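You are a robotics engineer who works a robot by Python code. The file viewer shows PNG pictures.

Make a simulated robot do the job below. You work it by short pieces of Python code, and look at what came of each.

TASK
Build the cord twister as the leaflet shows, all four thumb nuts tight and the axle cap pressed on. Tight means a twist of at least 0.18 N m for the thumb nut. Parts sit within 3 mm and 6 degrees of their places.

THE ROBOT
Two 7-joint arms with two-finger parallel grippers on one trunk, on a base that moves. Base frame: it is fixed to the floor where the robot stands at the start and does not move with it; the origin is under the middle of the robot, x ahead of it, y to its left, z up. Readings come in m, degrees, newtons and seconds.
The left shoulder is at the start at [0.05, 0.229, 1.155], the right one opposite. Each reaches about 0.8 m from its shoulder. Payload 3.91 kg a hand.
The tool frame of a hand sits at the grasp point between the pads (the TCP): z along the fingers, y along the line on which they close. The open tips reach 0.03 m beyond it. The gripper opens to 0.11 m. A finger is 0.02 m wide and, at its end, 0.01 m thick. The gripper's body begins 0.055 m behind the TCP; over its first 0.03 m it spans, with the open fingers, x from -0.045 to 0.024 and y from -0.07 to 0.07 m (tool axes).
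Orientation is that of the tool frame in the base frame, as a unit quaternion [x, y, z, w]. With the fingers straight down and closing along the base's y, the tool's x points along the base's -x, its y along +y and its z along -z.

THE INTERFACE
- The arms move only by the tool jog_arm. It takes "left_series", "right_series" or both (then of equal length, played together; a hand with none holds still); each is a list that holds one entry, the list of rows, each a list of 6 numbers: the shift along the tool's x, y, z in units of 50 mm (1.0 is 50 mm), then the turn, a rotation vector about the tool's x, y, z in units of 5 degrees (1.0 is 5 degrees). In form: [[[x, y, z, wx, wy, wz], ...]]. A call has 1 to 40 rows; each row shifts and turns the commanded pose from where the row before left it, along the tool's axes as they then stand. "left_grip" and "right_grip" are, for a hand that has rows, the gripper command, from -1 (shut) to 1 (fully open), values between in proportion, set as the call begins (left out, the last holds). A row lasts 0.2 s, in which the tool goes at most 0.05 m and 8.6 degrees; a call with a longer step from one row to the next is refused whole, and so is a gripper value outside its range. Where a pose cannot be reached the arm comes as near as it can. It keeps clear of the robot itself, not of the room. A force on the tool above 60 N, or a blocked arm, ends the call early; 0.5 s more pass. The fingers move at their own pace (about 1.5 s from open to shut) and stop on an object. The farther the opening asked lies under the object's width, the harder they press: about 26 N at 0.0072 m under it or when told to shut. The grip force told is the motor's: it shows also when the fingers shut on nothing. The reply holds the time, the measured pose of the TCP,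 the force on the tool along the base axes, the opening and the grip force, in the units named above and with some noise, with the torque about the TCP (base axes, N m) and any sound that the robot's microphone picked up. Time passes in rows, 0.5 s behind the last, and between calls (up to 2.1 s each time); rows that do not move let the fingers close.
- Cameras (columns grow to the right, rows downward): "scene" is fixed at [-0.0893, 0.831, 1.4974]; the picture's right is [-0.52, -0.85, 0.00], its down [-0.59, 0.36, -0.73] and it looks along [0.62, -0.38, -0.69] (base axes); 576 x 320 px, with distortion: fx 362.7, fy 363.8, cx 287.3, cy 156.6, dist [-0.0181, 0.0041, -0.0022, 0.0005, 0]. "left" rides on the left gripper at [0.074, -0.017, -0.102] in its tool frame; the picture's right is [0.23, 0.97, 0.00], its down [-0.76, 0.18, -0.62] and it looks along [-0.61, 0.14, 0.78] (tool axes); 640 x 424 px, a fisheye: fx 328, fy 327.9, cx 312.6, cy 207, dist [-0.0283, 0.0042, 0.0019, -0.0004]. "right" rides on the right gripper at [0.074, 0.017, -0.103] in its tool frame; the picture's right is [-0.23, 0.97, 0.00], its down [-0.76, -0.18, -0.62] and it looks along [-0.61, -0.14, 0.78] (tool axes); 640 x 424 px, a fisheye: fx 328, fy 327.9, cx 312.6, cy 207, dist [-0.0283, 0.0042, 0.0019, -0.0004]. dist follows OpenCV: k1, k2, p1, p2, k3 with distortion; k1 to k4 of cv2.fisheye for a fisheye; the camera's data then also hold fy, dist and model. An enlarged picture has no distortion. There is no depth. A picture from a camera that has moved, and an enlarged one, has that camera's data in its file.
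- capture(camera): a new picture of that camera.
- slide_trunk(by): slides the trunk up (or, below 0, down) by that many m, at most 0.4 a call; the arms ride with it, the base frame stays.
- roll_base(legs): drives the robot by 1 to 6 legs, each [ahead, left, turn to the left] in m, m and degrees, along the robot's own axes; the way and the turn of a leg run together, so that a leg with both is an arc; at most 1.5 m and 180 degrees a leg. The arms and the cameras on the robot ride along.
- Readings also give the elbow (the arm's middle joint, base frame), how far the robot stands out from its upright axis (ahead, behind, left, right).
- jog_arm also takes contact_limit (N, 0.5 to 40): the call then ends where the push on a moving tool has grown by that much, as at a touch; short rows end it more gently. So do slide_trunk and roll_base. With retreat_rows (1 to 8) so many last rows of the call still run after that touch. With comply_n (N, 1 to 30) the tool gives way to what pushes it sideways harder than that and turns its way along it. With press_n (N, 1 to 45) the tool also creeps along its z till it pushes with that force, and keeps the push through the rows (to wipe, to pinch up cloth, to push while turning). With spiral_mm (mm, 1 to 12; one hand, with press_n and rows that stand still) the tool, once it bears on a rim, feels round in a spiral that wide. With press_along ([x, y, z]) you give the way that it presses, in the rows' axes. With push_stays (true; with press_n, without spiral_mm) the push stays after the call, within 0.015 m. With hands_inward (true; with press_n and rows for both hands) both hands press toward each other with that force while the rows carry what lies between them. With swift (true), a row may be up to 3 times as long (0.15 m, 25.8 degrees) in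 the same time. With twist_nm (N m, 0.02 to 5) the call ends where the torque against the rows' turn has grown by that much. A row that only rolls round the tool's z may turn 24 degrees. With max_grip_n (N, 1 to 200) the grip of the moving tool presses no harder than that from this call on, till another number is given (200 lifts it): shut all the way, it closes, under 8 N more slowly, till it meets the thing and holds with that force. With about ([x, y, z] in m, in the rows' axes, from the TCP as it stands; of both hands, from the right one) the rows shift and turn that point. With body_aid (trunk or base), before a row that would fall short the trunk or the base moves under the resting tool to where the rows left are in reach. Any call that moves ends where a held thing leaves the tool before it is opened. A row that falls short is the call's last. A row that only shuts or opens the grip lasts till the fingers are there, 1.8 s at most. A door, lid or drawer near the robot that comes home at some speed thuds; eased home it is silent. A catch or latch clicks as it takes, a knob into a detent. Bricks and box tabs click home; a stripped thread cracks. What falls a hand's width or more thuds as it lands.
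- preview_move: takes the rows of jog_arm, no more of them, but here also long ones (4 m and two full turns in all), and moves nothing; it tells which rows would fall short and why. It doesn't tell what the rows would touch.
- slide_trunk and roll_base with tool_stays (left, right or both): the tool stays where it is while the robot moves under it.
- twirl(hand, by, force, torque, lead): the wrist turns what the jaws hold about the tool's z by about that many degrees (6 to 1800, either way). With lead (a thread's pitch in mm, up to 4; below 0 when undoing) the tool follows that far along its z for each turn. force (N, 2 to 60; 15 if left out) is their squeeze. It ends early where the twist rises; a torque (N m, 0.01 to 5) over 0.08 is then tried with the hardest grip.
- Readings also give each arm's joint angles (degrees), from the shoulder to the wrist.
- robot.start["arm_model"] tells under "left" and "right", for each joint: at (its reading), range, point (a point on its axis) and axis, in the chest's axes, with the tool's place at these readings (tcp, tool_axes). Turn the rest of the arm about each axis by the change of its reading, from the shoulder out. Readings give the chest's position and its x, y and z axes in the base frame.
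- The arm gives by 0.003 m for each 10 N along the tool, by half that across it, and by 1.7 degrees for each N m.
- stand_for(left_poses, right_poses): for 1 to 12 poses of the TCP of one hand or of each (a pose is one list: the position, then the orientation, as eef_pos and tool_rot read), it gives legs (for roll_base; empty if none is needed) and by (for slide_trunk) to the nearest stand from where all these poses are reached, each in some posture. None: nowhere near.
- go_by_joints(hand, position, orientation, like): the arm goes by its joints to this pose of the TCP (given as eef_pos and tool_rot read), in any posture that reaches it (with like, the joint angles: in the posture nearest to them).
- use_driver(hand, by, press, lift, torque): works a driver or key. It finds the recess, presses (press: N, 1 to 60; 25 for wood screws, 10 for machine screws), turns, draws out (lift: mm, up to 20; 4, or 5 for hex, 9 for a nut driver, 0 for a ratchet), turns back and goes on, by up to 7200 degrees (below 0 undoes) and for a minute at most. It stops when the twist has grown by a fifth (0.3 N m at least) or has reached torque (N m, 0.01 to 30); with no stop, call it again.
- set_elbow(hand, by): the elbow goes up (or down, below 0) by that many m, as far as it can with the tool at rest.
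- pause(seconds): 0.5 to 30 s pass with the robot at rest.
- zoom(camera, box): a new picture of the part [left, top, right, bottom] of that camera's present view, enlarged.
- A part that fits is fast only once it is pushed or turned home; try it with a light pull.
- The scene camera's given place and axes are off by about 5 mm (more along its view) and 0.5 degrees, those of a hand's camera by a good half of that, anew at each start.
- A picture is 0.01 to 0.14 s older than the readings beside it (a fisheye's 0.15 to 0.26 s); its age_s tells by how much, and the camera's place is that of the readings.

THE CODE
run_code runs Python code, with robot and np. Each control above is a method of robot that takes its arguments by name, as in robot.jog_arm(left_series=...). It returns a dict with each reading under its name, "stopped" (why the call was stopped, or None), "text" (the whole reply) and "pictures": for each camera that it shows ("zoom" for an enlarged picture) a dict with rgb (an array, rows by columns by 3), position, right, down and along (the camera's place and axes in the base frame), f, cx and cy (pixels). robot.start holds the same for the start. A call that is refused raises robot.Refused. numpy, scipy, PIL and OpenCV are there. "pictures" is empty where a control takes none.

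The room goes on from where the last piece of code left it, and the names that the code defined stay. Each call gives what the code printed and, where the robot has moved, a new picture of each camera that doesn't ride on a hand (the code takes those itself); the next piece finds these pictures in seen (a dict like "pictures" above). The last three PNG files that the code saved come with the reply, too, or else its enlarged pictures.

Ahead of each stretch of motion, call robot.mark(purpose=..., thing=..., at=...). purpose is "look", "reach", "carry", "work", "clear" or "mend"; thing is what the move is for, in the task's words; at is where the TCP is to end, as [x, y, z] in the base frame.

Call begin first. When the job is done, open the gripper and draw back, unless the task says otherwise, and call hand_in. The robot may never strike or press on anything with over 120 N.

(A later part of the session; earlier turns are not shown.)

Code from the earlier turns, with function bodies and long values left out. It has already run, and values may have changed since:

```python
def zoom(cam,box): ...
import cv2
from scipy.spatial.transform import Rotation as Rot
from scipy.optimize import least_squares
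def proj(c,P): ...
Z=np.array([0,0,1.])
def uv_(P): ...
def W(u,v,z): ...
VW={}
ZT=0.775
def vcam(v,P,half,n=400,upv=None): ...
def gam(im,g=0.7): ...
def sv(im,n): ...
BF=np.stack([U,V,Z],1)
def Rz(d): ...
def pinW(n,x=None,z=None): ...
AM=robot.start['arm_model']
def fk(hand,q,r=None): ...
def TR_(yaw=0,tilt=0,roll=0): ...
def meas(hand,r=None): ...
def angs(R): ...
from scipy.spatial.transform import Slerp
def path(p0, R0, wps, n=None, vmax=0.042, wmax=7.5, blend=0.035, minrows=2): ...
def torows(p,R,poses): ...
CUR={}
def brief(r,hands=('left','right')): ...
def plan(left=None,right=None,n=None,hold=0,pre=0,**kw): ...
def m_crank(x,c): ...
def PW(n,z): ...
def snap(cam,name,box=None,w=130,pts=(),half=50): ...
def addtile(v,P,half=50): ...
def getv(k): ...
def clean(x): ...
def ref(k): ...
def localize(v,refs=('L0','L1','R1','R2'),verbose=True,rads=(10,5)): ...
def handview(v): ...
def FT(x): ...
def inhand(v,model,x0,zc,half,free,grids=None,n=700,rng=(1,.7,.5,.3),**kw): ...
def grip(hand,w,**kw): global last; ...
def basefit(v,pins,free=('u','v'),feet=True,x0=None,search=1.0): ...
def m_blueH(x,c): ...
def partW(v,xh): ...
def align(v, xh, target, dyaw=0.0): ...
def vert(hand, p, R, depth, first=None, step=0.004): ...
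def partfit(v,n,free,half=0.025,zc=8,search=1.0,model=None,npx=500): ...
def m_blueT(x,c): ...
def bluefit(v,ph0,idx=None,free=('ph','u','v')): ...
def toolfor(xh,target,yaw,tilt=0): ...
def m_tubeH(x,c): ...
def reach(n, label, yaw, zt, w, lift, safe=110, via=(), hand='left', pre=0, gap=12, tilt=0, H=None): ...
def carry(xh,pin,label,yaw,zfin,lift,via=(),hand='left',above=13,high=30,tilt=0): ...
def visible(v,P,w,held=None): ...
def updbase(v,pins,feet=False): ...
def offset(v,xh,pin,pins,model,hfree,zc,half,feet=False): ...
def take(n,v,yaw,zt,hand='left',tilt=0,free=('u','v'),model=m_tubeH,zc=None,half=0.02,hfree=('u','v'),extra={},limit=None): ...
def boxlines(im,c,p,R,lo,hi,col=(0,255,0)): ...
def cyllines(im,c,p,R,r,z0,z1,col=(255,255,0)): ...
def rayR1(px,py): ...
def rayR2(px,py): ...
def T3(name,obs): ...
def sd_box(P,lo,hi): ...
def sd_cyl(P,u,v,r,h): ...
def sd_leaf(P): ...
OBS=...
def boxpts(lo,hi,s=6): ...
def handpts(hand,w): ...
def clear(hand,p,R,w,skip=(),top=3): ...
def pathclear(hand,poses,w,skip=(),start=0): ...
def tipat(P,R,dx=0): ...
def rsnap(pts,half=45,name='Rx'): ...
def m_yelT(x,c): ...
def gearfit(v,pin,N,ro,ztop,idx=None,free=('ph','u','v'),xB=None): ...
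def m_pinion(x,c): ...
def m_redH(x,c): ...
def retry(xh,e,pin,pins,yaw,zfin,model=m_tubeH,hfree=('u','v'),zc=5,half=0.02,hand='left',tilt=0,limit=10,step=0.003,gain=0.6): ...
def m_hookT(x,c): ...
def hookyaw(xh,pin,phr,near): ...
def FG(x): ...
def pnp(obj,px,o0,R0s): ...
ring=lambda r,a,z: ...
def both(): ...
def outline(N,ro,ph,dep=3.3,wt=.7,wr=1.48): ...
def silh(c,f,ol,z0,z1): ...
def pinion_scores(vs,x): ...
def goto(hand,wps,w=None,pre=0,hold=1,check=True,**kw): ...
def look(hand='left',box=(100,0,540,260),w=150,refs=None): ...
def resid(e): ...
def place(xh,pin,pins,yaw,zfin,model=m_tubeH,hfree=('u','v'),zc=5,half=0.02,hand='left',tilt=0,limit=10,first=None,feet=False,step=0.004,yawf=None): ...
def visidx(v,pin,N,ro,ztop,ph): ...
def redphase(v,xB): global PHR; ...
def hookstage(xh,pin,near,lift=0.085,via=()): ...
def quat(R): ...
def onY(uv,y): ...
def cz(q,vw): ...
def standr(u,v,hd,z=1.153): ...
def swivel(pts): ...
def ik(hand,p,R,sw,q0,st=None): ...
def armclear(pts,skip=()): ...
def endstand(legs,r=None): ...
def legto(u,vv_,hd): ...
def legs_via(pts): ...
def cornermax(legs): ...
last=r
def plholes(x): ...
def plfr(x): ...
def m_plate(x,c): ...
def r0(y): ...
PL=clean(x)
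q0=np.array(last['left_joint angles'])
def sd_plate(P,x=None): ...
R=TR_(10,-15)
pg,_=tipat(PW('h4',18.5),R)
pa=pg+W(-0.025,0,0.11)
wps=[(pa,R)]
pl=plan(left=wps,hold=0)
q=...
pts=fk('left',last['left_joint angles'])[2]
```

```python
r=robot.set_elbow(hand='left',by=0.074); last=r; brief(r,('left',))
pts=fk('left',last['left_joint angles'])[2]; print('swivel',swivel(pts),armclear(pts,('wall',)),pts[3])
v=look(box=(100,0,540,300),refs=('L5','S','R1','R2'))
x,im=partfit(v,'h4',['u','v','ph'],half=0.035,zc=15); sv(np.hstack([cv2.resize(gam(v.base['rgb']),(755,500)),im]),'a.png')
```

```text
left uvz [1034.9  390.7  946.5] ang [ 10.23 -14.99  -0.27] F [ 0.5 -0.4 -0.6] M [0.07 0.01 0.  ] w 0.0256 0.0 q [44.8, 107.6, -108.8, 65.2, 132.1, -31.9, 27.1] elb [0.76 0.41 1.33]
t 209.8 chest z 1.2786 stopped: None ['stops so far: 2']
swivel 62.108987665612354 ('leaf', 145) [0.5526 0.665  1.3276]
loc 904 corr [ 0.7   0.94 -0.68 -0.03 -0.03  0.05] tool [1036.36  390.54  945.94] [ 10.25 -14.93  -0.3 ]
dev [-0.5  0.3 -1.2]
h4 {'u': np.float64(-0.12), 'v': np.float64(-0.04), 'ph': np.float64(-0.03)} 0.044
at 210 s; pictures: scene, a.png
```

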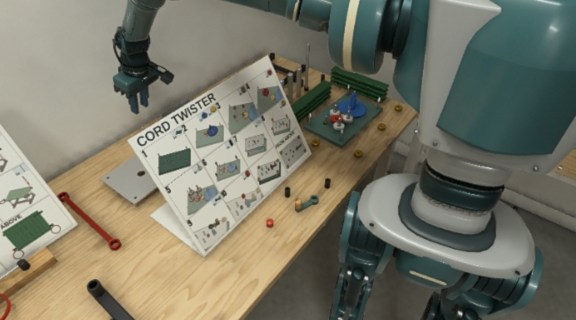

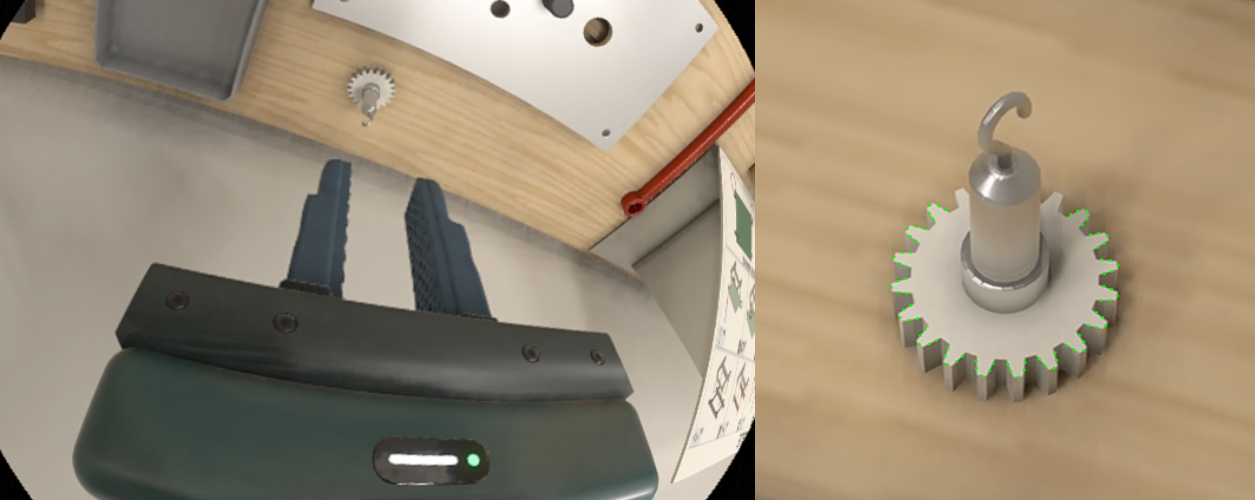

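```python
VW['L6']=v; BREF=('L5','L6','S','R1','R2')
pb=pg+W(-0.002,0,0.018)
r=goto('left',[(pb,R)],hold=1,vmax=0.028)
pts=fk('left',last['left_joint angles'])[2]; print('swivel',swivel(pts),armclear(pts,('wall',)),pts[3])
v=look(box=(100,0,560,260),refs=BREF)
x,im=partfit(v,'h4',['u','v','ph'],half=0.035,zc=15); sv(np.hstack([cv2.resize(gam(v.base['rgb']),(755,500)),im]),'a.png')
```

```text
left err mm [-1.6  0.8  4.3]
left uvz [1058.2  391.   859.4] ang [ 10.22 -15.32   0.  ] F [ 0.3 -0.4 -0.5] M [-0.02  0.03 -0.02] w 0.0256 0.0 q [154.7, 126.8, -127.9, 40.6, 48.0, -63.4, 19.2] elb [0.72 0.4  1.11]
t 214.2 chest z 1.2784 stopped: None ["left joints allow a turn about the tool's z of: [190.0, -160.0]", 'the left forearm leant on something, up to 4 N', 'stops so far: 2']
swivel -31.344913262381688 ('leaf', -6) [0.5149 0.6434 1.1168]
Traceback (most recent call last):
  File "code85", line 19, in look
    return _look(hand,box,w,refs)
  File "code53", line 18, in look
    NV[0]+=1; v=snap(hand,hand[0].upper()+str(NV[0]),box,w=w); localize(v,refs); old=CUR[hand]; CUR[hand]=toolpose(v); DEV=CUR[hand][0]-old[0]; print('dev',(uv_(DEV)*1e3).round(1)); return v
                                                               ~~~~~~~~^^^^^^^^
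  File "code35", line 14, in localize
    b=getv(m[1]); w=b.R@m[3]; Pb.append(b.p+w*(ZT-b.p[2])/w[2])
  File "code33", line 4, in getv
    v={'S2':S2,'S3':S3}[k]; v.p=VW['S'].p; v.R=VW['S'].R; return v
      ~~~~~~~~~~~~~~~~~^^^
KeyError: 'L66'
at 214 s; pictures: scene, 1277_zoom.png, 1278_zoom.png, 1279_zoom.png
```

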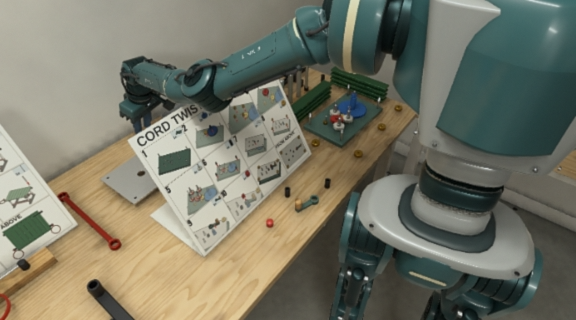

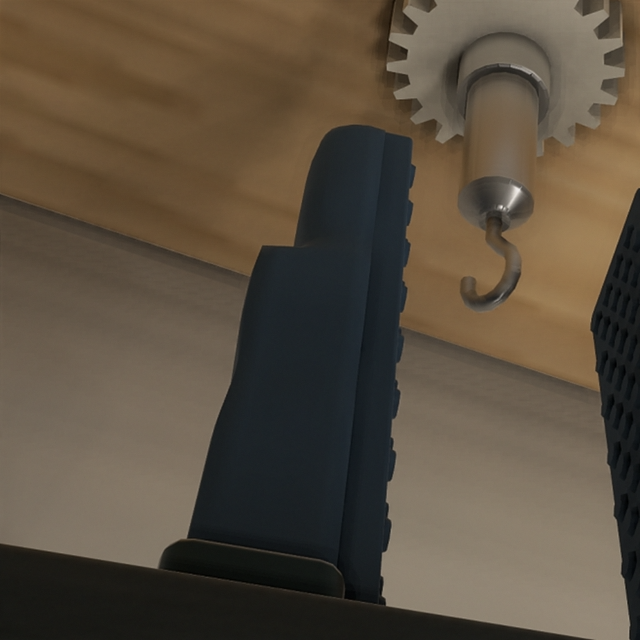

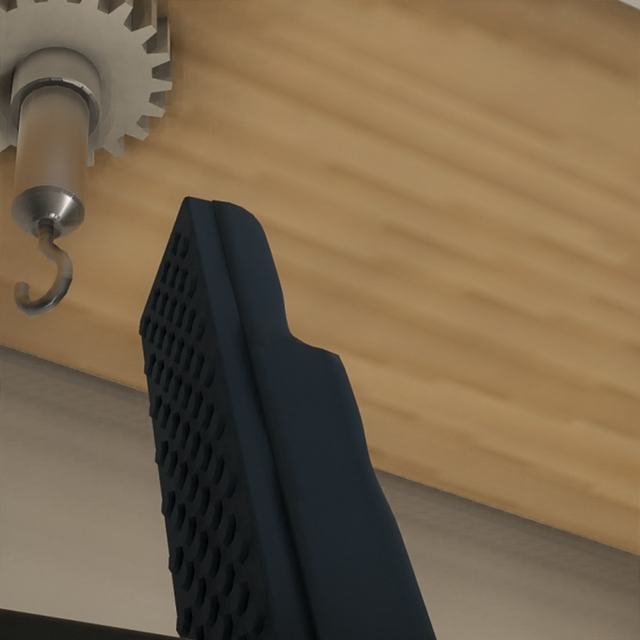

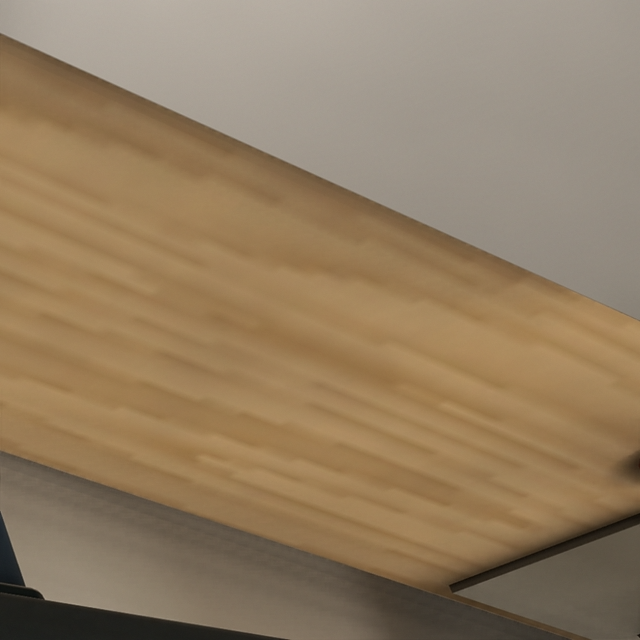

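```python
VW['L6'].name='L6'; print(last['text'])
a=zoom('scene',[100,40,330,270]); 
S5=snap('scene','S5',box=None); S5.tiles.append(a)
for P in [W(0.636,0.568,ZT),W(0.636,0.146,ZT),W(0.785,0.568,ZT+0.266),W(0.785,0.4,ZT+0.266)]: addtile(S5,P,48)
ims=[]
for P in [W(0.636,0.568,ZT),W(0.636,0.146,ZT),W(0.785,0.568,ZT+0.266)]:
    A=vcam(VW['S'],P,0.05,400)['rgb']; B=vcam(S5,P,0.05,400)['rgb']; ims.append(np.vstack([A,B]))
sv(np.hstack(ims),'a.png'); sv(a['rgb'],'b.png')
```

```text
clock: 214.2
left_eef_pos: [0.8347, 0.759, 0.8594]
left_tool_rot: [-0.275, 0.952, 0.037, 0.128]
left_contact_force: [0.4, -0.3, -0.5]
left_moment: [-0.03, 0.02, -0.02]
left_gripper_width: 0.0256
left_gripper_force: 0.0
left_joint angles: [154.7, 126.8, -127.9, 40.6, 48.0, -63.4, 19.2]
left_elbow: [0.5155, 0.6433, 1.1129]
right_eef_pos: [0.2653, -0.0438, 1.2349]
right_tool_rot: [0.545, 0.838, -0.002, 0.002]
right_contact_force: [0.6, -0.1, -0.2]
right_moment: [0.01, 0.0, 0.0]
right_gripper_width: 0.0296
right_gripper_force: 0.0
right_joint angles: [107.9, 34.8, -84.2, 105.9, -71.5, 101.1, -95.2]
right_elbow: [-0.0215, -0.1214, 1.3599]
left joints allow a turn about the tool's z of: [190.0, -160.0]
the left forearm leant on something, up to 4 N
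trunk travel left (down, up): [-0.497, 0.006]
robot x, y, heading: [0.123, 0.3516, -54.8]
stands out: [0.451, 0.295, 0.843, 0.45]
chest position: [0.1246, 0.3522, 1.2784]
chest axes: [[0.577, -0.8167, 0.0003], [0.8167, 0.577, 0.0002], [-0.0003, 0.0001, 1.0]]
stops so far: 2
at 214 s; pictures: a.png, b.png
```

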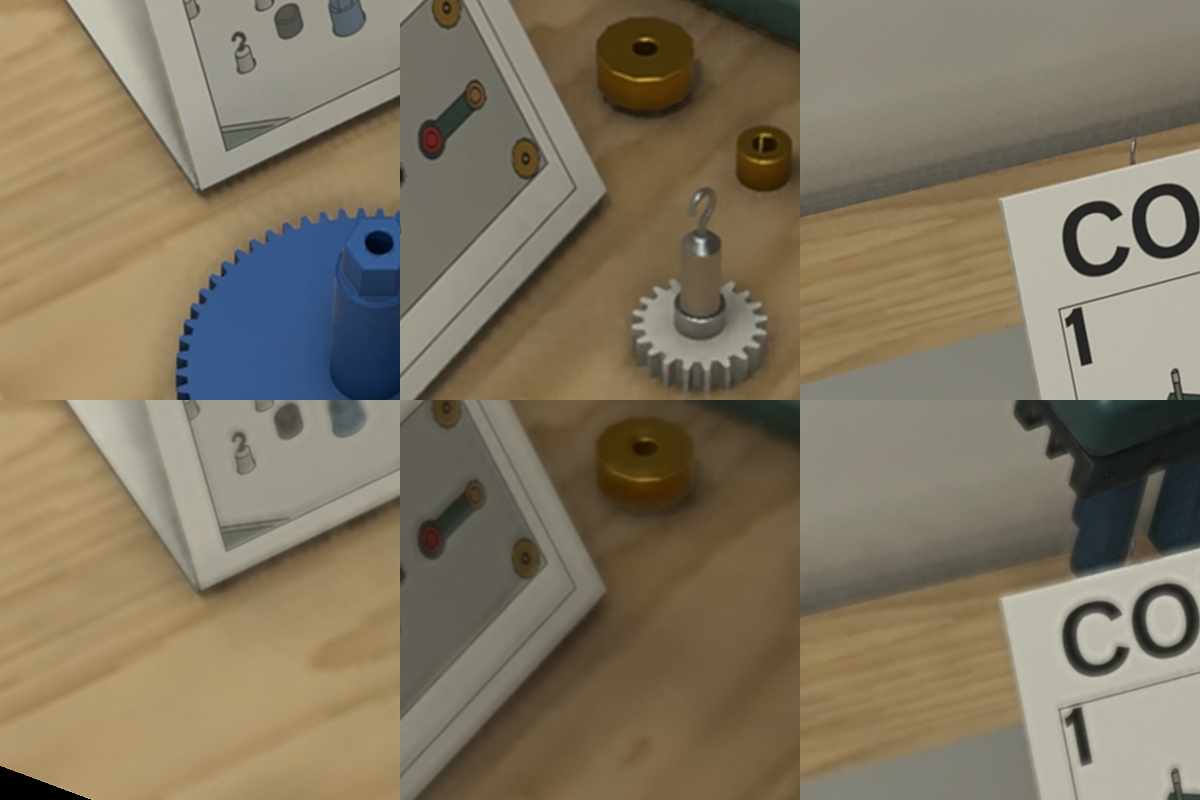

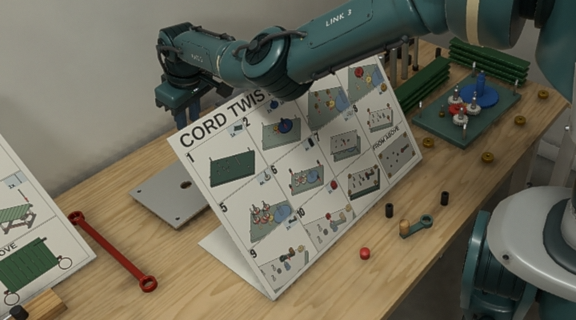

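```python
rg=np.array(AM['left']['range'])
def jac(hand,q,st=None):
    t,Rt,_=fk(hand,q,st); J=[]
    for i in range(7):
        d=np.zeros(7); d[i]=0.01; t2,R2,_=fk(hand,q+d,st); J.append(np.r_[(t2-t)*1e3,Rot.from_matrix(R2@Rt.T).as_rotvec()*300]/0.01)
    return t,Rt,np.array(J).T
def greedy(hand,q,poses,st=None,sub=3,lam=0.05):
    q=np.array(q,float); out=[]; rg=np.array(AM[hand]['range']); p0,R0_,_=fk(hand,q,st)
    for p,R in poses:
        for k in range(sub):
            pp=p0+(p-p0)*(k+1)/sub; RR=Slerp([0,1],Rot.from_matrix([R0_,R]))((k+1)/sub).as_matrix()
            for it in range(3):
                t,Rt,J=jac(hand,q,st); e=np.r_[(pp-t)*1e3,Rot.from_matrix(RR@Rt.T).as_rotvec()*300]
                q=np.clip(q+J.T@np.linalg.solve(J@J.T+lam**2*np.eye(6),e),rg[:,0],rg[:,1])
        p0,R0_=p,R; t,Rt,pts=fk(hand,q,st); out.append((q.copy(),np.linalg.norm(t-p)*1e3,pts))
    return out
o=greedy('left',q0,pl['left']); print('move1',o[-1][0].round(0),swivel(o[-1][2]))
qs=np.array([44.8,107.6,-108.8,65.2,132.1,-31.9,27.1])
o=greedy('left',qs,[(pa+(pb-pa)*t,R) for t in np.linspace(.15,1,7)])
for q,e,pts in o: print(q.round(0),round(e,1),round(swivel(pts)),armclear(pts,('wall',)))
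qn=np.array(last['left_joint angles']); q=qn
for sw in range(-31,20,6):
    q,e,pts=ik('left',pb,R,sw,q); print('A',sw,q.round(0),round(e,1),round(swivel(pts)),armclear(pts,('wall',)))
for h in (0,0.02,0.05,0.08):
  for sw in range(-20,100,20):
    q,e,pts=ik('left',pg+h*Z,R,sw,np.array([-24,76,-35,30,136,-38,13.])); print('B',h,sw,q.round(0),round(e,1),round(swivel(pts)),armclear(pts,('wall',)))
pv=robot.preview_move(left_series=[[[0,0,-0.4,0,0,0]]*3]); print(pv)
```

```text
move1 [  93.  116. -122.   65.   91.  -51.   38.] 24.270075473949976
[  47.  105. -112.   62.  135.  -32.   25.] 0.0 63 ('leaf', 140)
[  49.  102. -116.   59.  138.  -31.   23.] 0.0 66 ('leaf', 133)
[  51.   99. -121.   56.  143.  -30.   19.] 0.0 68 ('leaf', 126)
[  53.   96. -127.   52.  151.  -30.   15.] 0.0 72 ('leaf', 119)
[  54.   92. -134.   48.  162.  -29.    8.] 0.0 79 ('leaf', 110)
[  47.   88. -134.   43.  164.  -30.    1.] 20.1 87 ('leaf', 101)
[  22.   84. -110.   37.  164.  -32.    1.] 23.3 88 ('leaf', 87)
A -31 [ 156.  126. -130.   38.   49.  -62.   18.] 0.0 -31 ('leaf', -5)
A -25 [ 154.  125. -133.   38.   54.  -61.   20.] 0.0 -25 ('leaf', 0)
A -19 [ 151.  123. -137.   38.   59.  -59.   21.] 0.0 -19 ('leaf', 6)
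A -13 [ 149.  122. -140.   38.   64.  -58.   22.] 0.0 -13 ('leaf', 12)
A -7 [ 147.  120. -144.   38.   69.  -56.   23.] 0.0 -7 ('leaf', 18)
A -1 [ 145.  119. -147.   38.   73.  -54.   24.] 0.0 -3 ('leaf', 23)
A 5 [ 145.  119. -147.   38.   73.  -54.   24.] 0.0 -3 ('leaf', 23)
A 11 [ 145.  119. -147.   38.   73.  -54.   24.] 0.0 -3 ('leaf', 23)
A 17 [ 145.  119. -147.   38.   73.  -54.   24.] 0.0 -3 ('leaf', 23)
B 0 -20 [-22.  58.  38.  31.  59. -56.  17.] 0.0 -20 ('leaf', 0)
B 0 0 [-28.  62.  23.  31.  77. -51.  20.] 0.0 0 ('leaf', 16)
B 0 20 [-31.  67.   7.  31.  96. -46.  20.] 0.0 20 ('leaf', 32)
B 0 40 [-30.  72. -13.  31. 117. -41.  18.] 0.0 40 ('leaf', 46)
B 0 60 [-21.  77. -41.  31. 141. -37.  12.] 0.0 60 ('leaf', 57)
B 0 80 [ -2.  79. -77.  31. 164. -34.   5.] 0.0 78 ('leaf', 62)
B 0.02 -20 [-28.  57.  44.  37.  58. -60.  20.] 0.0 -20 ('leaf', 7)
B 0.02 0 [-36.  62.  31.  37.  76. -54.  23.] 0.0 0 ('leaf', 27)
B 0.02 20 [-42.  68.  18.  37.  94. -47.  24.] 0.0 20 ('leaf', 47)
B 0.02 40 [-45.  74.   2.  37. 115. -41.  22.] 0.0 40 ('leaf', 64)
B 0.02 60 [-40.  80. -22.  37. 138. -36.  16.] 0.0 60 ('leaf', 78)
B 0.02 80 [ -7.  84. -72.  37. 164. -33.   6.] 0.0 79 ('leaf', 85)
B 0.05 -20 [-66.  89. -14.  43. 164. -33.   7.] 3.4 79 ('leaf', 110)
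B 0.05 0 [-66.  89. -14.  43. 164. -33.   7.] 3.4 79 ('leaf', 110)
B 0.05 20 [-66.  89. -14.  43. 164. -33.   7.] 3.4 79 ('leaf', 110)
B 0.05 40 [-66.  89. -14.  43. 164. -33.   7.] 3.4 79 ('leaf', 110)
B 0.05 60 [-66.  89. -14.  43. 164. -33.   7.] 3.4 79 ('leaf', 110)
B 0.05 80 [-66.  89. -14.  43. 164. -33.   7.] 3.4 79 ('leaf', 110)
B 0.08 -20 [-66.  90. -13.  38. 164. -39.   6.] 19.4 79 ('leaf', 122)
B 0.08 0 [-66.  90. -13.  38. 164. -39.   6.] 19.4 79 ('leaf', 122)
B 0.08 20 [-66.  90. -13.  38. 164. -39.   6.] 19.4 79 ('leaf', 122)
B 0.08 40 [-66.  90. -13.  38. 164. -39.   6.] 19.4 79 ('leaf', 122)
B 0.08 60 [-66.  90. -13.  38. 164. -39.   6.] 19.4 79 ('leaf', 122)
B 0.08 80 [-66.  90. -13.  38. 164. -39.   6.] 19.4 79 ('leaf', 122)
{'stopped': None, 'text': 'every row is in reach', 'every row is in reach': '', 'pictures': {}}
at 214 s; pictures: scene
```

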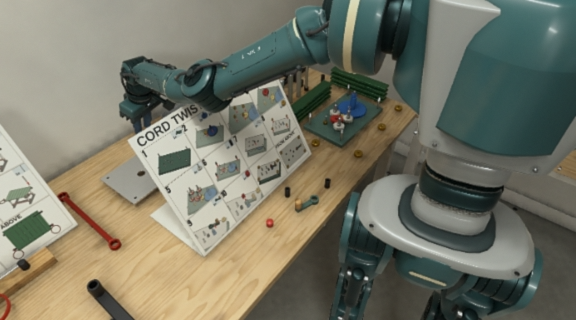

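```python
def greedy(hand,q,poses,st=None,sub=3,lam=0.05):
    q=np.array(q,float); out=[]; rg=np.array(AM[hand]['range']); p0,R0_,_=fk(hand,q,st)
    for p,R in poses:
        sl=Slerp([0,1],Rot.from_matrix([R0_,R]))
        for k in range(sub):
            pp=p0+(p-p0)*(k+1)/sub; RR=sl((k+1)/sub).as_matrix()
            for it in range(2):
                t,Rt,J=jac(hand,q,st); e=np.r_[(pp-t)*1e3,Rot.from_matrix(RR@Rt.T).as_rotvec()*300]
                q=q+J.T@np.linalg.solve(J@J.T+lam**2*np.eye(6),e)
        p0,R0_=p,R; t,Rt,pts=fk(hand,q,st); out.append((q.copy(),np.linalg.norm(t-p)*1e3,pts))
    return out
def sim(hand,q,poses,w=0.03,st=None,skip=(),show=True,name=''):
    o=greedy(hand,q,poses,st); rg=np.array(AM[hand]['range']); Q=np.array([a[0] for a in o]); mg=np.minimum(Q-rg[:,0],rg[:,1]-Q); i,j=np.unravel_index(mg.argmin(),mg.shape)
    ac=min(((armclear(a[2],('wall',)+tuple(skip))[::-1],k) for k,a in enumerate(o)))
    hc=min(((clear(hand,p,R,w,skip,1)[0][::-1],k) for k,(p,R) in enumerate(poses)))
    if show: print(name,'rows',len(o),'end q',Q[-1].round(0),'sw',round(swivel(o[-1][2])),'margin J%d %.0f @%d'%(j+1,mg[i,j],i),'arm',ac,'hand',hc,'maxstep',np.abs(np.diff(np.vstack([q,Q]),axis=0)).max().round(0))
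    return Q[-1],mg[i,j],ac[0][0],hc[0][0]
def jline(hand,qa,qb,w=0.03,skip=(),st=None,n=11):
    pa_,pb_=fk(hand,qa,st)[0],fk(hand,qb,st)[0]
    for t in np.linspace(0,1,n):
        p,R,pts=fk(hand,qa+(qb-qa)*t,st); print(round(t,1),'tip',(uv_(p+R[:,2]*0.032)*1e3-[0,0,ZT*1e3]).round(0),angs(R),clear(hand,p,R,w,skip,1),armclear(pts,('wall',)))
CUR['left']=meas('left',last)
up_=path(*CUR['left'],[(pa,R)]); qa,*_=sim('left',qn,up_,0.026,name='up')
for q,e,pts in greedy('left',qn,up_): print(q.round(0),armclear(pts,('wall',)))
for sw in (45,55):
    qB,e,pts=ik('left',pb+0.012*Z,R,sw,np.array([-24,76,-35,30,136,-38,13.])); print('B',qB.round(0),e)
    jline('left',qs,qB,0.026)
    qg,*_=sim('left',qB,path(pb+0.012*Z,R,[(pg,R)],vmax=0.015),0.026,name='down')
    Rp=TR_(0,-15); pp=tipat(pinW('hFL',z=80),Rp)[0]
    for via in ([(pg+0.06*Z,R),(W(0.93,0.25,ZT+0.25),R),(W(0.78,0.04,ZT+0.26),Rp)],[(pg+0.05*Z,R),(W(0.98,0.22,ZT+0.16),R),(W(0.9,0.07,ZT+0.26),Rp),(W(0.72,0.02,ZT+0.26),Rp)]):
        po=path(pg,R,via+[(pp+0.04*Z,Rp),(pp,Rp)]); sim('left',qg,po,0.01,name='carry')
```

```text
up rows 5 end q [ 139.  130. -113.   65.   49.  -79.   28.] sw -31 margin J2 17 @4 arm ((-4, 'leaf'), 0) hand ((39.5, 'plate'), 0) maxstep 8.0
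[ 153.  127. -127.   44.   48.  -65.   20.] ('leaf', -4)
[ 148.  128. -123.   50.   48.  -69.   23.] ('leaf', 3)
[ 143.  130. -118.   59.   49.  -74.   26.] ('leaf', 16)
[ 140.  130. -114.   63.   49.  -78.   27.] ('leaf', 25)
[ 139.  130. -113.   65.   49.  -79.   28.] ('leaf', 28)
B [-55.  76.   7.  41. 119. -39.  23.] 5.019475567274449e-13
0.0 tip [1043.  392.  127.] [ 10.24 -14.99  -0.31] [('wall', 73.1)] ('leaf', 146)
0.1 tip [1063.  353.  134.] [  5.47 -16.49   0.25] [('wall', 57.4)] ('leaf', 155)
0.2 tip [1073.  318.  131.] [  1.54 -17.     0.5 ] [('wall', 49.5)] ('leaf', 156)
0.3 tip [1076.  288.  120.] [ -1.33 -16.77   0.4 ] [('wall', 46.5)] ('leaf', 149)
0.4 tip [1074.  268.  104.] [ -2.99 -16.05   0.  ] [('bin', 41.2)] ('leaf', 138)
0.5 tip [1069.  259.   86.] [ -3.41 -15.08  -0.53] [('bin', 23.0)] ('leaf', 124)
0.6 tip [1064.  262.   68.] [ -2.62 -14.12  -1.01] [('bin', 5.1)] ('leaf', 110)
0.7 tip [1061.  277.   53.] [ -0.72 -13.39  -1.28] [('bin', -10.0)] ('leaf', 96)
0.8 tip [1060.  304.   43.] [  2.16 -13.14  -1.22] [('bin', -19.1)] ('leaf', 85)
0.9 tip [1063.  343.   41.] [  5.8  -13.61  -0.78] [('bin', -1.7)] ('leaf', 79)
1.0 tip [1068.  392.   49.] [ 10. -15.   0.] [('bin', 41.2)] ('leaf', 78)
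down rows 5 end q [-31.  71.  -6.  31. 110. -42.  19.] sw 33 margin J1 13 @0 arm ((41, 'leaf'), 4) hand ((31.6, 'plate'), 4) maxstep 9.0
carry rows 21 end q [-126.  112.   92.  117.   51.  -79.  134.] sw 6 margin J1 -60 @20 arm ((52, 'leaf'), 0) hand ((30.3, 'hFL'), 20) maxstep 34.0
carry rows 21 end q [-112.  113.   76.  117.   53.  -75.  137.] sw 13 margin J1 -46 @20 arm ((54, 'leaf'), 0) hand ((29.1, 'bin'), 3) maxstep 28.0
B [-56.  79.  -2.  41. 130. -36.  20.] 2.585817987912639e-13
0.0 tip [1043.  392.  127.] [ 10.24 -14.99  -0.31] [('wall', 73.1)] ('leaf', 146)
0.1 tip [1062.  360.  135.] [  6.28 -16.51   0.31] [('wall', 57.8)] ('leaf', 155)
0.2 tip [1073.  330.  133.] [  2.96 -17.1    0.65] [('wall', 49.2)] ('leaf', 157)
0.3 tip [1077.  305.  123.] [  0.51 -16.96   0.67] [('wall', 45.7)] ('leaf', 152)
0.4 tip [1076.  288.  108.] [ -0.95 -16.33   0.43] [('bin', 45.3)] ('leaf', 143)
0.5 tip [1073.  280.   91.] [ -1.36 -15.43   0.04] [('bin', 28.3)] ('leaf', 130)
0.6 tip [1068.  282.   74.] [ -0.74 -14.5   -0.36] [('bin', 10.8)] ('leaf', 117)
0.7 tip [1065.  294.   58.] [  0.85 -13.78  -0.63] [('bin', -4.4)] ('leaf', 104)
0.8 tip [1063.  318.   48.] [  3.28 -13.48  -0.68] [('bin', -14.6)] ('leaf', 94)
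0.9 tip [1064.  350.   44.] [  6.4  -13.82  -0.46] [('bin', 4.6)] ('leaf', 87)
1.0 tip [1068.  392.   49.] [ 10. -15.   0.] [('bin', 41.2)] ('leaf', 85)
down rows 5 end q [-30.  72. -14.  31. 118. -41.  18.] sw 41 margin J1 13 @0 arm ((46, 'leaf'), 4) hand ((31.6, 'plate'), 4) maxstep 9.0
carry rows 21 end q [-135.  113.  103.  117.   49.  -82.  131.] sw 2 margin J1 -69 @20 arm ((57, 'leaf'), 0) hand ((30.3, 'hFL'), 20) maxstep 45.0
carry rows 21 end q [-118.  112.   83.  117.   52.  -77.  136.] sw 10 margin J1 -52 @20 arm ((60, 'leaf'), 0) hand ((29.1, 'bin'), 3) maxstep 39.0
at 214 s; pictures: none, as the robot has not moved
```

```python
vr=snap('right','Rx',box=None); sv(cv2.resize(gam(vr.base['rgb']),None,fx=1.6,fy=1.6,interpolation=cv2.INTER_CUBIC),'a.png')
S6=snap('scene','S6',box=None); S6.tiles=[zoom('scene',[x,y,x+130,y+72]) for x in (300,420) for y in (120,185,248)]
c=vcam(S6,W(0.30,0.279,0.80),0.33,1000); im=gam(c['rgb']).copy()
def dl(c,im,P,col):
    q=proj(c,np.array(P)); cv2.polylines(im,[q.round().astype(np.int32)],False,col,1,cv2.LINE_AA)
x_,y_,h_=last['robot x, y, heading']; Rb=Rz(h_); ob=np.array([x_,y_,0])
for z in (0.8,0.9,1.0):
    dl(c,im,[ob+Rb@[a,b,z] for a,b in ((.1,.2),(-.1,.2),(-.1,-.2),(.1,-.2),(.1,.2))],{0.8:(255,0,0),0.9:(0,255,0),1.0:(0,0,255)}[z])
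dl(c,im,[ob+[0,0,z] for z in (0,1.3)],(255,255,0)); dl(c,im,[W(0.472,-0.2,ZT),W(0.472,0.6,ZT)],(255,0,255))
sv(im,'b.png')
```

```text
at 214 s; pictures: a.png, b.png
```

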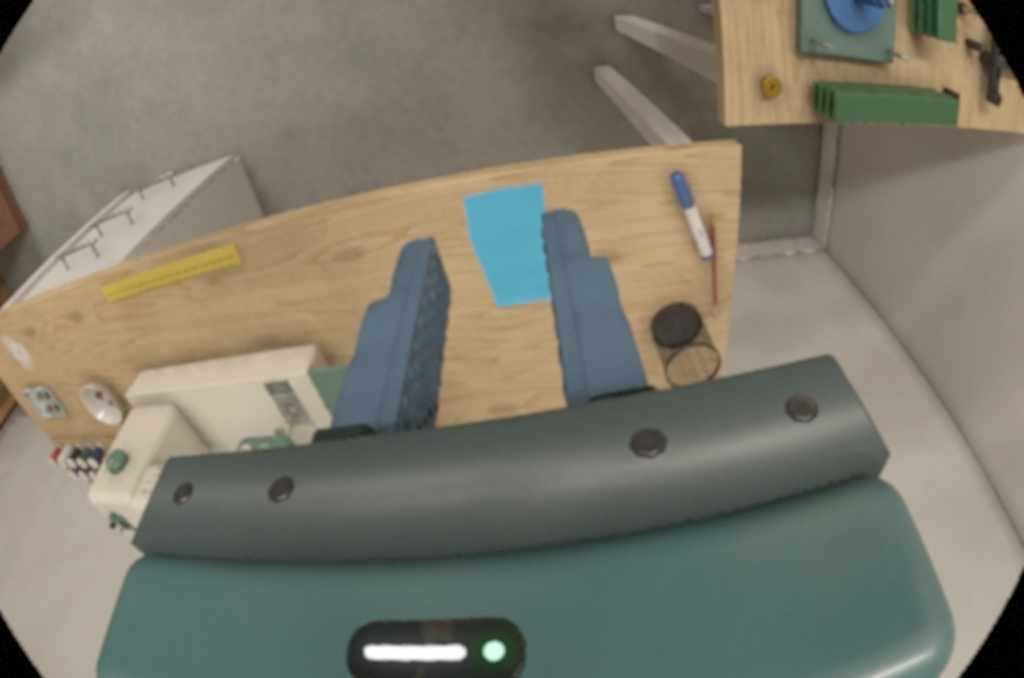

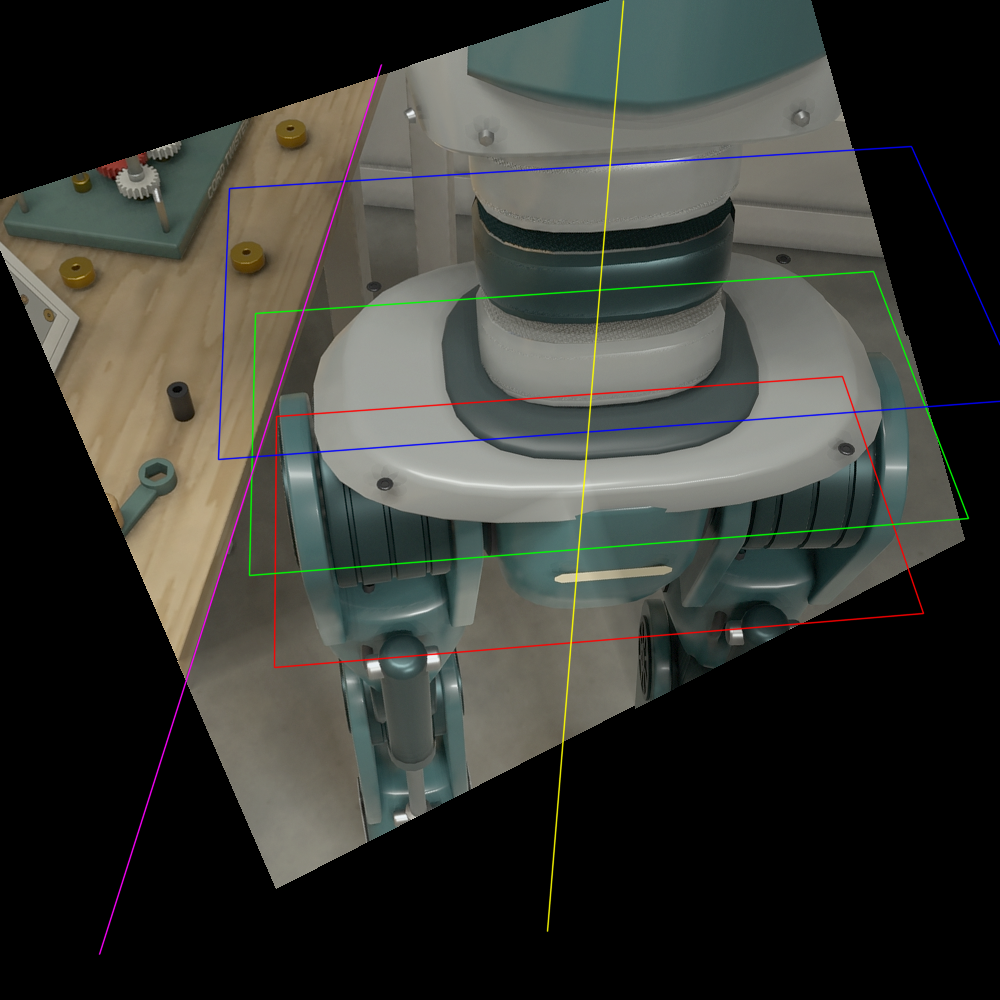

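```python
def manifold(hand,p,R,st,seeds,sws=range(-40,121,8)):
    out=[]; rg=np.array(AM[hand]['range'])
    for q in seeds:
        q=np.array(q,float)
        for sw in sws:
            def res(qq):
                t,Rt,pts=fk(hand,qq,st); return np.r_[(t-p)*1e3,Rot.from_matrix(Rt.T@R).as_rotvec()*300,((swivel(pts)-sw+180)%360-180)*0.5]
            s=least_squares(res,q,method='lm',max_nfev=400); 
            if np.linalg.norm(s.fun)>1: continue
            q=s.x; pts=fk(hand,q,st)[2]; mg=np.minimum(q-rg[:,0],rg[:,1]-q); out.append((sw,q.copy(),mg.min(),int(mg.argmin())+1,armclear(pts,('wall',))[1]))
    return out
kn=plfr(PL).w([PL['ka'],PL['kb'],0]); print(uv_(kn))
sA=[150,125,-125,40,50,-63,20]
for hd,vv_,z in ((-76.7,0.279,1.278),(-90,0.279,1.278),(-100,0.279,1.278),(-110,0.279,1.278),(-100,0.35,1.278),(-90,0.2,1.278),(-100,0.2,1.278),(-76.7,0.279,1.19),(-90,0.279,1.19)):
    st=standr(0.247,vv_,hd,z); s=''
    for nm,P,tl in (('hook',PW('h4',18.5),-15),('hook',PW('h4',18.5),-20),('plate',kn+0.002*Z,0)):
        Rr=TR_(10,tl); o=[a for a in manifold('left',tipat(P,Rr)[0],Rr,st,[sA],range(-40,81,6)) if a[2]>7]
        b=max(o,key=lambda a:a[4]) if o else None
        s+=f' | {nm}{tl} '+(f'sw{b[0]} cl{b[4]} {b[1].round(0)}' if b else 'none')
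    print(hd,vv_,z,s)
```

```text
[0.951  0.4574 0.8047]
-76.7 0.279 1.278  | hook-15 sw-28 cl-6 [ 160.  124. -136.   30.   53.  -58.   16.] | hook-20 sw-16 cl-10 [ 150.  126. -139.   41.   57.  -52.   25.] | plate0 sw14 cl16 [ 119.  128. -138.   55.   89.  -60.   21.]
-90 0.279 1.278  | hook-15 none | hook-20 sw8 cl12 [ 130.  128. -137.   29.   86.  -43.   13.] | plate0 sw26 cl22 [ 111.  137. -137.   43.  105.  -57.    8.]
-100 0.279 1.278  | hook-15 none | hook-20 none | plate0 none
-110 0.279 1.278  | hook-15 none | hook-20 none | plate0 none
-100 0.35 1.278  | hook-15 none | hook-20 sw14 cl14 [ 125.  131. -138.   25.   92.  -42.   15.] | plate0 none
-90 0.2 1.278  | hook-15 none | hook-20 none | plate0 none
-100 0.2 1.278  | hook-15 none | hook-20 none | plate0 none
-76.7 0.279 1.19  | hook-15 sw74 cl68 [  30.   98. -105.   51.  155.  -33.   12.] | hook-20 sw74 cl68 [  28.  101. -103.   59.  148.  -24.   19.] | plate0 sw74 cl61 [  47.  112. -123.   69.  155.  -39.    4.]
-90 0.279 1.19  | hook-15 sw38 cl24 [  97.  122. -137.   42.  116.  -46.   16.] | hook-20 sw50 cl37 [  87.  122. -140.   51.  122.  -34.   21.] | plate0 sw56 cl38 [  79.  132. -139.   59.  135.  -50.    6.]
at 214 s; pictures: none, as the robot has not moved
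```

```python
def stnow(dz=0,r=None):
    r=r or last; return {'chest axes':r['chest axes'],'chest position':(np.array(r['chest position'])+dz*Z).tolist()}
def swingto(hand,q,sw,st=None):
    p,Rr,pts=fk(hand,q,st); s0=swivel(pts)
    for s_ in np.linspace(s0,sw,max(2,int(abs(sw-s0)/5))): q,e,pts=ik(hand,p,Rr,s_,q,st)
    return q,pts
Rp=TR_(0,-15); pp=tipat(pinW('hFL',z=80),Rp)[0]
for d in (0.09,0.11):
    pa2=pb+d*Z; qa,*_=sim('left',qn,path(*CUR['left'],[(pa2,R)]),0.026,name='up',skip=('plate',)); e0=fk('left',qa)[2][3][2]
    for sw in (45,55,62):
        q1,pts=swingto('left',qa,sw); st=stnow(-d); print('d',d,'sw',sw,q1.round(0),'elbow by',round(pts[3][2]-e0,3))
        qg,*_=sim('left',q1,path(pb,R,[(pg,R)],vmax=0.015),0.026,st,name='  down')
        for yw in (0,-30):
            Rp=TR_(yw,-15); pp=tipat(pinW('hFL',z=80),Rp)[0]
            via=[(pg+0.06*Z,R),(W(0.95,0.26,ZT+0.26),R),(W(0.82,0.03,ZT+0.28),Rp),(W(0.70,0.02,ZT+0.24),Rp)]
            po=path(pg,R,via+[(pp+0.04*Z,Rp),(pp,Rp),(pp-0.034*Z,Rp)]); sim('left',qg,po,0.01,st,name='  carry %d'%yw,skip=('hFL','red','yel'))
```

```text
up rows 5 end q [ 143.  126. -116.   55.   50.  -76.   24.] sw -31 margin J1 17 @0 arm ((-3, 'leaf'), 0) hand ((41.7, 'bin'), 0) maxstep 5.0
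d 0.09 sw 45 [  75.  107. -123.   55.  116.  -43.   29.] elbow by 0.146
  down rows 3 end q [  79.  104. -131.   52.  122.  -40.   26.] sw 49 margin J3 16 @2 arm ((49, 'leaf'), 2) hand ((31.6, 'plate'), 2) maxstep 5.0
  carry 0 rows 23 end q [ 31.  67. -52. 123.  51. -94. 126.] sw -9 margin J6 6 @17 arm ((-31, 'leaf'), 22) hand ((25.3, 'baseplate'), 22) maxstep 11.0
  carry -30 rows 23 end q [ 32.  75. -57. 127.  50. -82. 100.] sw -1 margin J4 12 @19 arm ((-3, 'leaf'), 22) hand ((25.3, 'baseplate'), 22) maxstep 11.0
d 0.09 sw 55 [  61.  104. -117.   55.  128.  -39.   25.] elbow by 0.159
  down rows 3 end q [  63.  101. -125.   52.  134.  -37.   22.] sw 59 margin J3 22 @2 arm ((59, 'leaf'), 2) hand ((31.6, 'plate'), 2) maxstep 4.0
  carry 0 rows 23 end q [-59. 130.  19. 123.  70. -53. 149.] sw 44 margin J1 7 @22 arm ((63, 'leaf'), 0) hand ((25.3, 'baseplate'), 22) maxstep 15.0
  carry -30 rows 23 end q [-59. 120.  19. 127.  58. -54. 121.] sw 37 margin J1 7 @22 arm ((63, 'leaf'), 0) hand ((25.3, 'baseplate'), 22) maxstep 14.0
d 0.09 sw 62 [  48.  103. -112.   55.  137.  -36.   21.] elbow by 0.167
  down rows 3 end q [  50.  100. -117.   52.  143.  -35.   18.] sw 66 margin J5 21 @2 arm ((63, 'leaf'), 2) hand ((31.6, 'plate'), 2) maxstep 3.0
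  carry 0 rows 23 end q [-54. 151.   3. 123.  74. -32. 159.] sw 69 margin J2 -5 @20 arm ((69, 'leaf'), 0) hand ((25.3, 'baseplate'), 22) maxstep 12.0
  carry -30 rows 23 end q [-53. 133.   8. 127.  57. -42. 131.] sw 52 margin J4 12 @19 arm ((69, 'leaf'), 0) hand ((25.3, 'baseplate'), 22) maxstep 12.0
up rows 5 end q [ 141.  125. -113.   58.   50.  -79.   25.] sw -32 margin J1 17 @0 arm ((-2, 'leaf'), 0) hand ((42.1, 'bin'), 0) maxstep 6.0
d 0.11 sw 45 [  68.  108. -115.   58.  117.  -44.   29.] elbow by 0.155
  down rows 3 end q [  70.  106. -121.   55.  121.  -42.   27.] sw 48 margin J3 26 @2 arm ((45, 'leaf'), 2) hand ((31.6, 'plate'), 2) maxstep 3.0
  carry 0 rows 23 end q [  17.   60.  -30.  125.   48. -105.  119.] sw -21 margin J6 -8 @17 arm ((-50, 'leaf'), 20) hand ((25.3, 'baseplate'), 22) maxstep 17.0
  carry -30 rows 23 end q [ 18.  72. -38. 129.  50. -88.  95.] sw -8 margin J4 11 @19 arm ((-41, 'leaf'), 22) hand ((25.3, 'baseplate'), 22) maxstep 10.0
d 0.11 sw 55 [  53.  106. -110.   58.  128.  -40.   25.] elbow by 0.169
  down rows 3 end q [  55.  104. -115.   55.  132.  -38.   23.] sw 58 margin J5 32 @2 arm ((55, 'leaf'), 2) hand ((31.6, 'plate'), 2) maxstep 3.0
  carry 0 rows 23 end q [-51. 142.   8. 125.  76. -41. 152.] sw 58 margin J2 5 @22 arm ((59, 'leaf'), 0) hand ((25.3, 'baseplate'), 22) maxstep 10.0
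  carry -30 rows 23 end q [-49. 128.  10. 129.  62. -47. 124.] sw 46 margin J4 11 @19 arm ((59, 'leaf'), 0) hand ((25.3, 'baseplate'), 22) maxstep 11.0
d 0.11 sw 62 [  41.  105. -105.   58.  137.  -37.   22.] elbow by 0.177
  down rows 3 end q [  43.  102. -109.   55.  141.  -36.   19.] sw 64 margin J5 23 @2 arm ((60, 'leaf'), 2) hand ((31.6, 'plate'), 2) maxstep 2.0
  carry 0 rows 23 end q [-55. 187. -18. 125. 114.   5. 139.] sw 110 margin J2 -40 @22 arm ((65, 'leaf'), 0) hand ((25.3, 'baseplate'), 22) maxstep 12.0
  carry -30 rows 23 end q [-47. 147.  -2. 129.  58. -30. 141.] sw 68 margin J2 -11 @19 arm ((65, 'leaf'), 0) hand ((25.3, 'baseplate'), 22) maxstep 22.0
at 214 s; pictures: none, as the robot has not moved
```

```python
d=0.11; pa2=pb+d*Z; qa,*_=sim('left',qn,path(*CUR['left'],[(pa2,R)]),0.026,name='up',skip=('plate',))
for sw in (40,48,55):
    q1,pts=swingto('left',qa,sw); st=stnow(-d); print('sw',sw,q1.round(0))
    qg,*_=sim('left',q1,path(pb,R,[(pg,R)],vmax=0.015),0.026,st,name='  down')
    for yw in (0,-30):
        Rp=TR_(yw,-15); pp=tipat(pinW('hFL',z=80),Rp)[0]
        via=[(W(0.96,0.27,ZT+0.25),R),(W(0.84,0.03,ZT+0.26),Rp),(W(0.70,0.02,ZT+0.22),Rp)]
        po=path(pg+d*Z,R,via+[(pp+0.04*Z,Rp),(pp,Rp),(pp-0.034*Z,Rp)]); sim('left',qg,po,0.01,None,name='  carry %d'%yw,skip=('hFL','red','yel','baseplate'))
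```

```text
up rows 5 end q [ 141.  125. -113.   58.   50.  -79.   25.] sw -32 margin J1 17 @0 arm ((-2, 'leaf'), 0) hand ((42.1, 'bin'), 0) maxstep 6.0
sw 40 [  74.  109. -117.   58.  111.  -46.   31.]
  down rows 3 end q [  77.  107. -123.   55.  115.  -44.   29.] sw 43 margin J3 24 @2 arm ((39, 'leaf'), 2) hand ((31.6, 'plate'), 2) maxstep 4.0
  carry 0 rows 20 end q [ 45.  65. -82. 112.  47. -77. 133.] sw 5 margin J4 21 @15 arm ((52, 'leaf'), 19) hand ((28.4, 'sFL'), 18) maxstep 11.0
  carry -30 rows 20 end q [ 44.  69. -85. 116.  41. -68. 107.] sw 9 margin J4 17 @15 arm ((57, 'leaf'), 19) hand ((27.0, 'sFL'), 19) maxstep 11.0
sw 48 [  63.  108. -113.   58.  120.  -43.   28.]
  down rows 3 end q [  66.  105. -119.   55.  124.  -40.   26.] sw 51 margin J3 28 @2 arm ((48, 'leaf'), 2) hand ((31.6, 'plate'), 2) maxstep 3.0
  carry 0 rows 20 end q [ 33.  63. -68. 112.  44. -81. 129.] sw -2 margin J4 21 @15 arm ((40, 'leaf'), 19) hand ((28.4, 'sFL'), 18) maxstep 11.0
  carry -30 rows 20 end q [ 32.  69. -71. 116.  40. -71. 103.] sw 4 margin J4 17 @15 arm ((49, 'leaf'), 19) hand ((27.0, 'sFL'), 19) maxstep 11.0
sw 55 [  53.  106. -110.   58.  128.  -40.   25.]
  down rows 3 end q [  55.  104. -115.   55.  132.  -38.   23.] sw 58 margin J5 32 @2 arm ((55, 'leaf'), 2) hand ((31.6, 'plate'), 2) maxstep 3.0
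  carry 0 rows 20 end q [ 20.  60. -51. 112.  40. -86. 123.] sw -11 margin J6 19 @15 arm ((17, 'leaf'), 19) hand ((28.4, 'sFL'), 18) maxstep 11.0
  carry -30 rows 20 end q [ 18.  66. -54. 116.  38. -74.  98.] sw -3 margin J4 17 @15 arm ((36, 'leaf'), 19) hand ((27.0, 'sFL'), 19) maxstep 11.0
at 214 s; pictures: none, as the robot has not moved
```

```python
robot.mark(purpose='mend',thing='hook gear',at=pa2.tolist())
r=goto('left',[(pa2,R)],hold=0)
q=np.array(last['left_joint angles']); pts0=fk('left',q)[2]; q1,pts=swingto('left',q,47); by=pts[3][2]-pts0[3][2]; print(by,q1.round(0))
r=robot.set_elbow(hand='left',by=float(by)); last=r; brief(r,('left',))
pts=fk('left',last['left_joint angles'])[2]; print('swivel',swivel(pts),armclear(pts,('wall',)),armclear(fk('left',last['left_joint angles'],stnow(-0.11))[2],('wall',)))
v=look(box=(100,0,560,260),refs=BREF); print((uv_(CUR['left'][0]-pa2)*1e3).round(1))
sv(cv2.resize(gam(v.base['rgb']),(755,500)),'a.png')
```

```text
left err mm [ 1.6 -1.  -1.7]
left uvz [1061.5  389.3  963.4] ang [  9.82 -14.83   0.07] F [-0.2 -0.9 -0.2] M [0.02 0.   0.02] w 0.0256 0.0 q [140.8, 124.8, -113.3, 56.8, 50.3, -78.7, 24.4] elb [0.72 0.44 1.15]
t 215.6 chest z 1.2783 stopped: None ["left joints allow a turn about the tool's z of: [200.0, -160.0]", 'the left forearm leant on something, up to 4 N', 'stops so far: 2']
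0.15468387189773436 [  65.  107. -114.   57.  119.  -43.   28.]
left uvz [1061.7  389.1  963.1] ang [  9.94 -14.69  -0.02] F [-0.1 -0.5  0.9] M [-0.    0.02  0.  ] w 0.0256 0.1 q [70.2, 108.2, -115.7, 56.9, 115.1, -45.1, 29.3] elb [0.76 0.43 1.3 ]
t 218.0 chest z 1.2769 stopped: None ['stops so far: 2']
swivel 43.21009817193203 ('leaf', 150) ('leaf', 50)
loc 1510 corr [-0.48 -0.39  0.04 -0.    0.07  0.  ] tool [1062.27  388.8   962.54] [  9.84 -14.71   0.17]
dev [ 2.4 -1.5 -2.6]
[ 2.4 -1.5 -2.6]
at 218 s; pictures: scene, a.png
```

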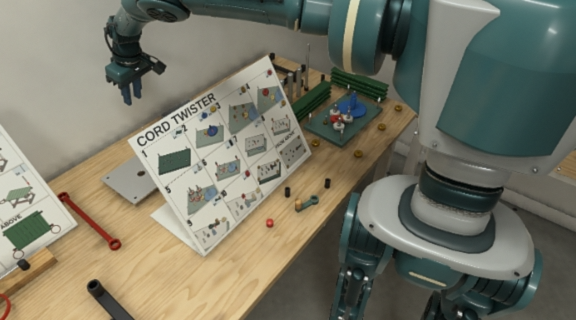

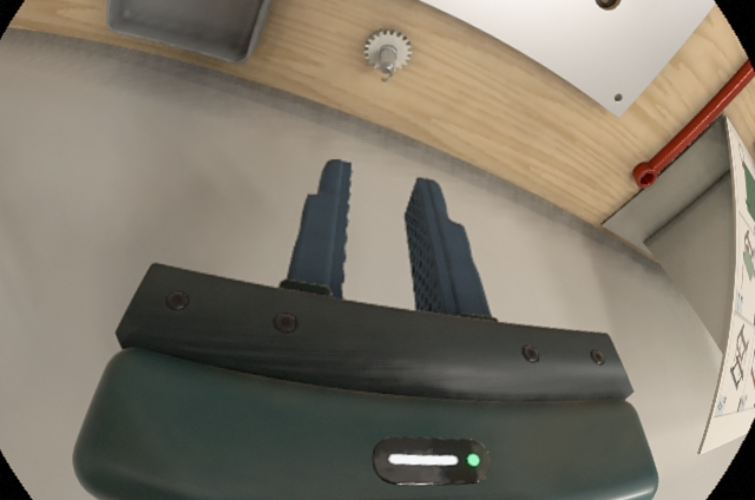

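```python
robot.mark(purpose='reach',thing='hook gear',at=pg.tolist())
r=robot.slide_trunk(by=-0.103); last=r; brief(r); print(r['robot x, y, heading'],r['chest position'],r['stands out'])
CUR['left']=meas('left',r); CUR['right']=meas('right',r)
pts=fk('left',last['left_joint angles'])[2]; print('swivel',swivel(pts),armclear(pts,('wall',)))
v=look(box=(100,0,560,260),refs=BREF); print((uv_(CUR['left'][0]-pg)*1e3).round(1))
x,im=partfit(v,'h4',['u','v','ph'],half=0.035,zc=15); sv(np.hstack([cv2.resize(gam(v.base['rgb']),(755,500)),im]),'a.png')
```

```text
left uvz [1060.7  387.9  859.4] ang [  9.82 -14.83   0.07] F [ 0.  -0.4  0. ] M [-0.02 -0.02 -0.03] w 0.0256 0.0 q [68.0, 108.1, -114.7, 57.1, 116.4, -44.5, 29.0] elb [0.76 0.43 1.19]
right uvz [ 229.8 -139.8 1133.1] ang [-88.08  -0.32  -0.07] F [ 0.6 -0.6  0.2] M [ 0.    0.   -0.02] w 0.0296 0.0 q [108.4, 34.8, -84.4, 105.6, -71.1, 101.1, -95.3] elb [-0.06 -0.11  1.26]
t 219.9 chest z 1.1725 stopped: None ['stops so far: 2']
[0.123, 0.3516, -54.8] [0.1266, 0.3519, 1.1725] [0.451, 0.295, 0.846, 0.449]
swivel 44.49599205921368 ('leaf', 58)
loc 1128 corr [ 1.4   0.27 -1.12 -0.02 -0.01  0.1 ] tool [1062.29  388.58  860.08] [  9.85 -14.67   0.08]
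dev [1.5 0.7 0.7]
[ 0.4 -1.7 23. ]
h4 {'u': np.float64(-0.14), 'v': np.float64(-0.04), 'ph': np.float64(-0.11)} 0.045
at 220 s; pictures: scene, a.png
```

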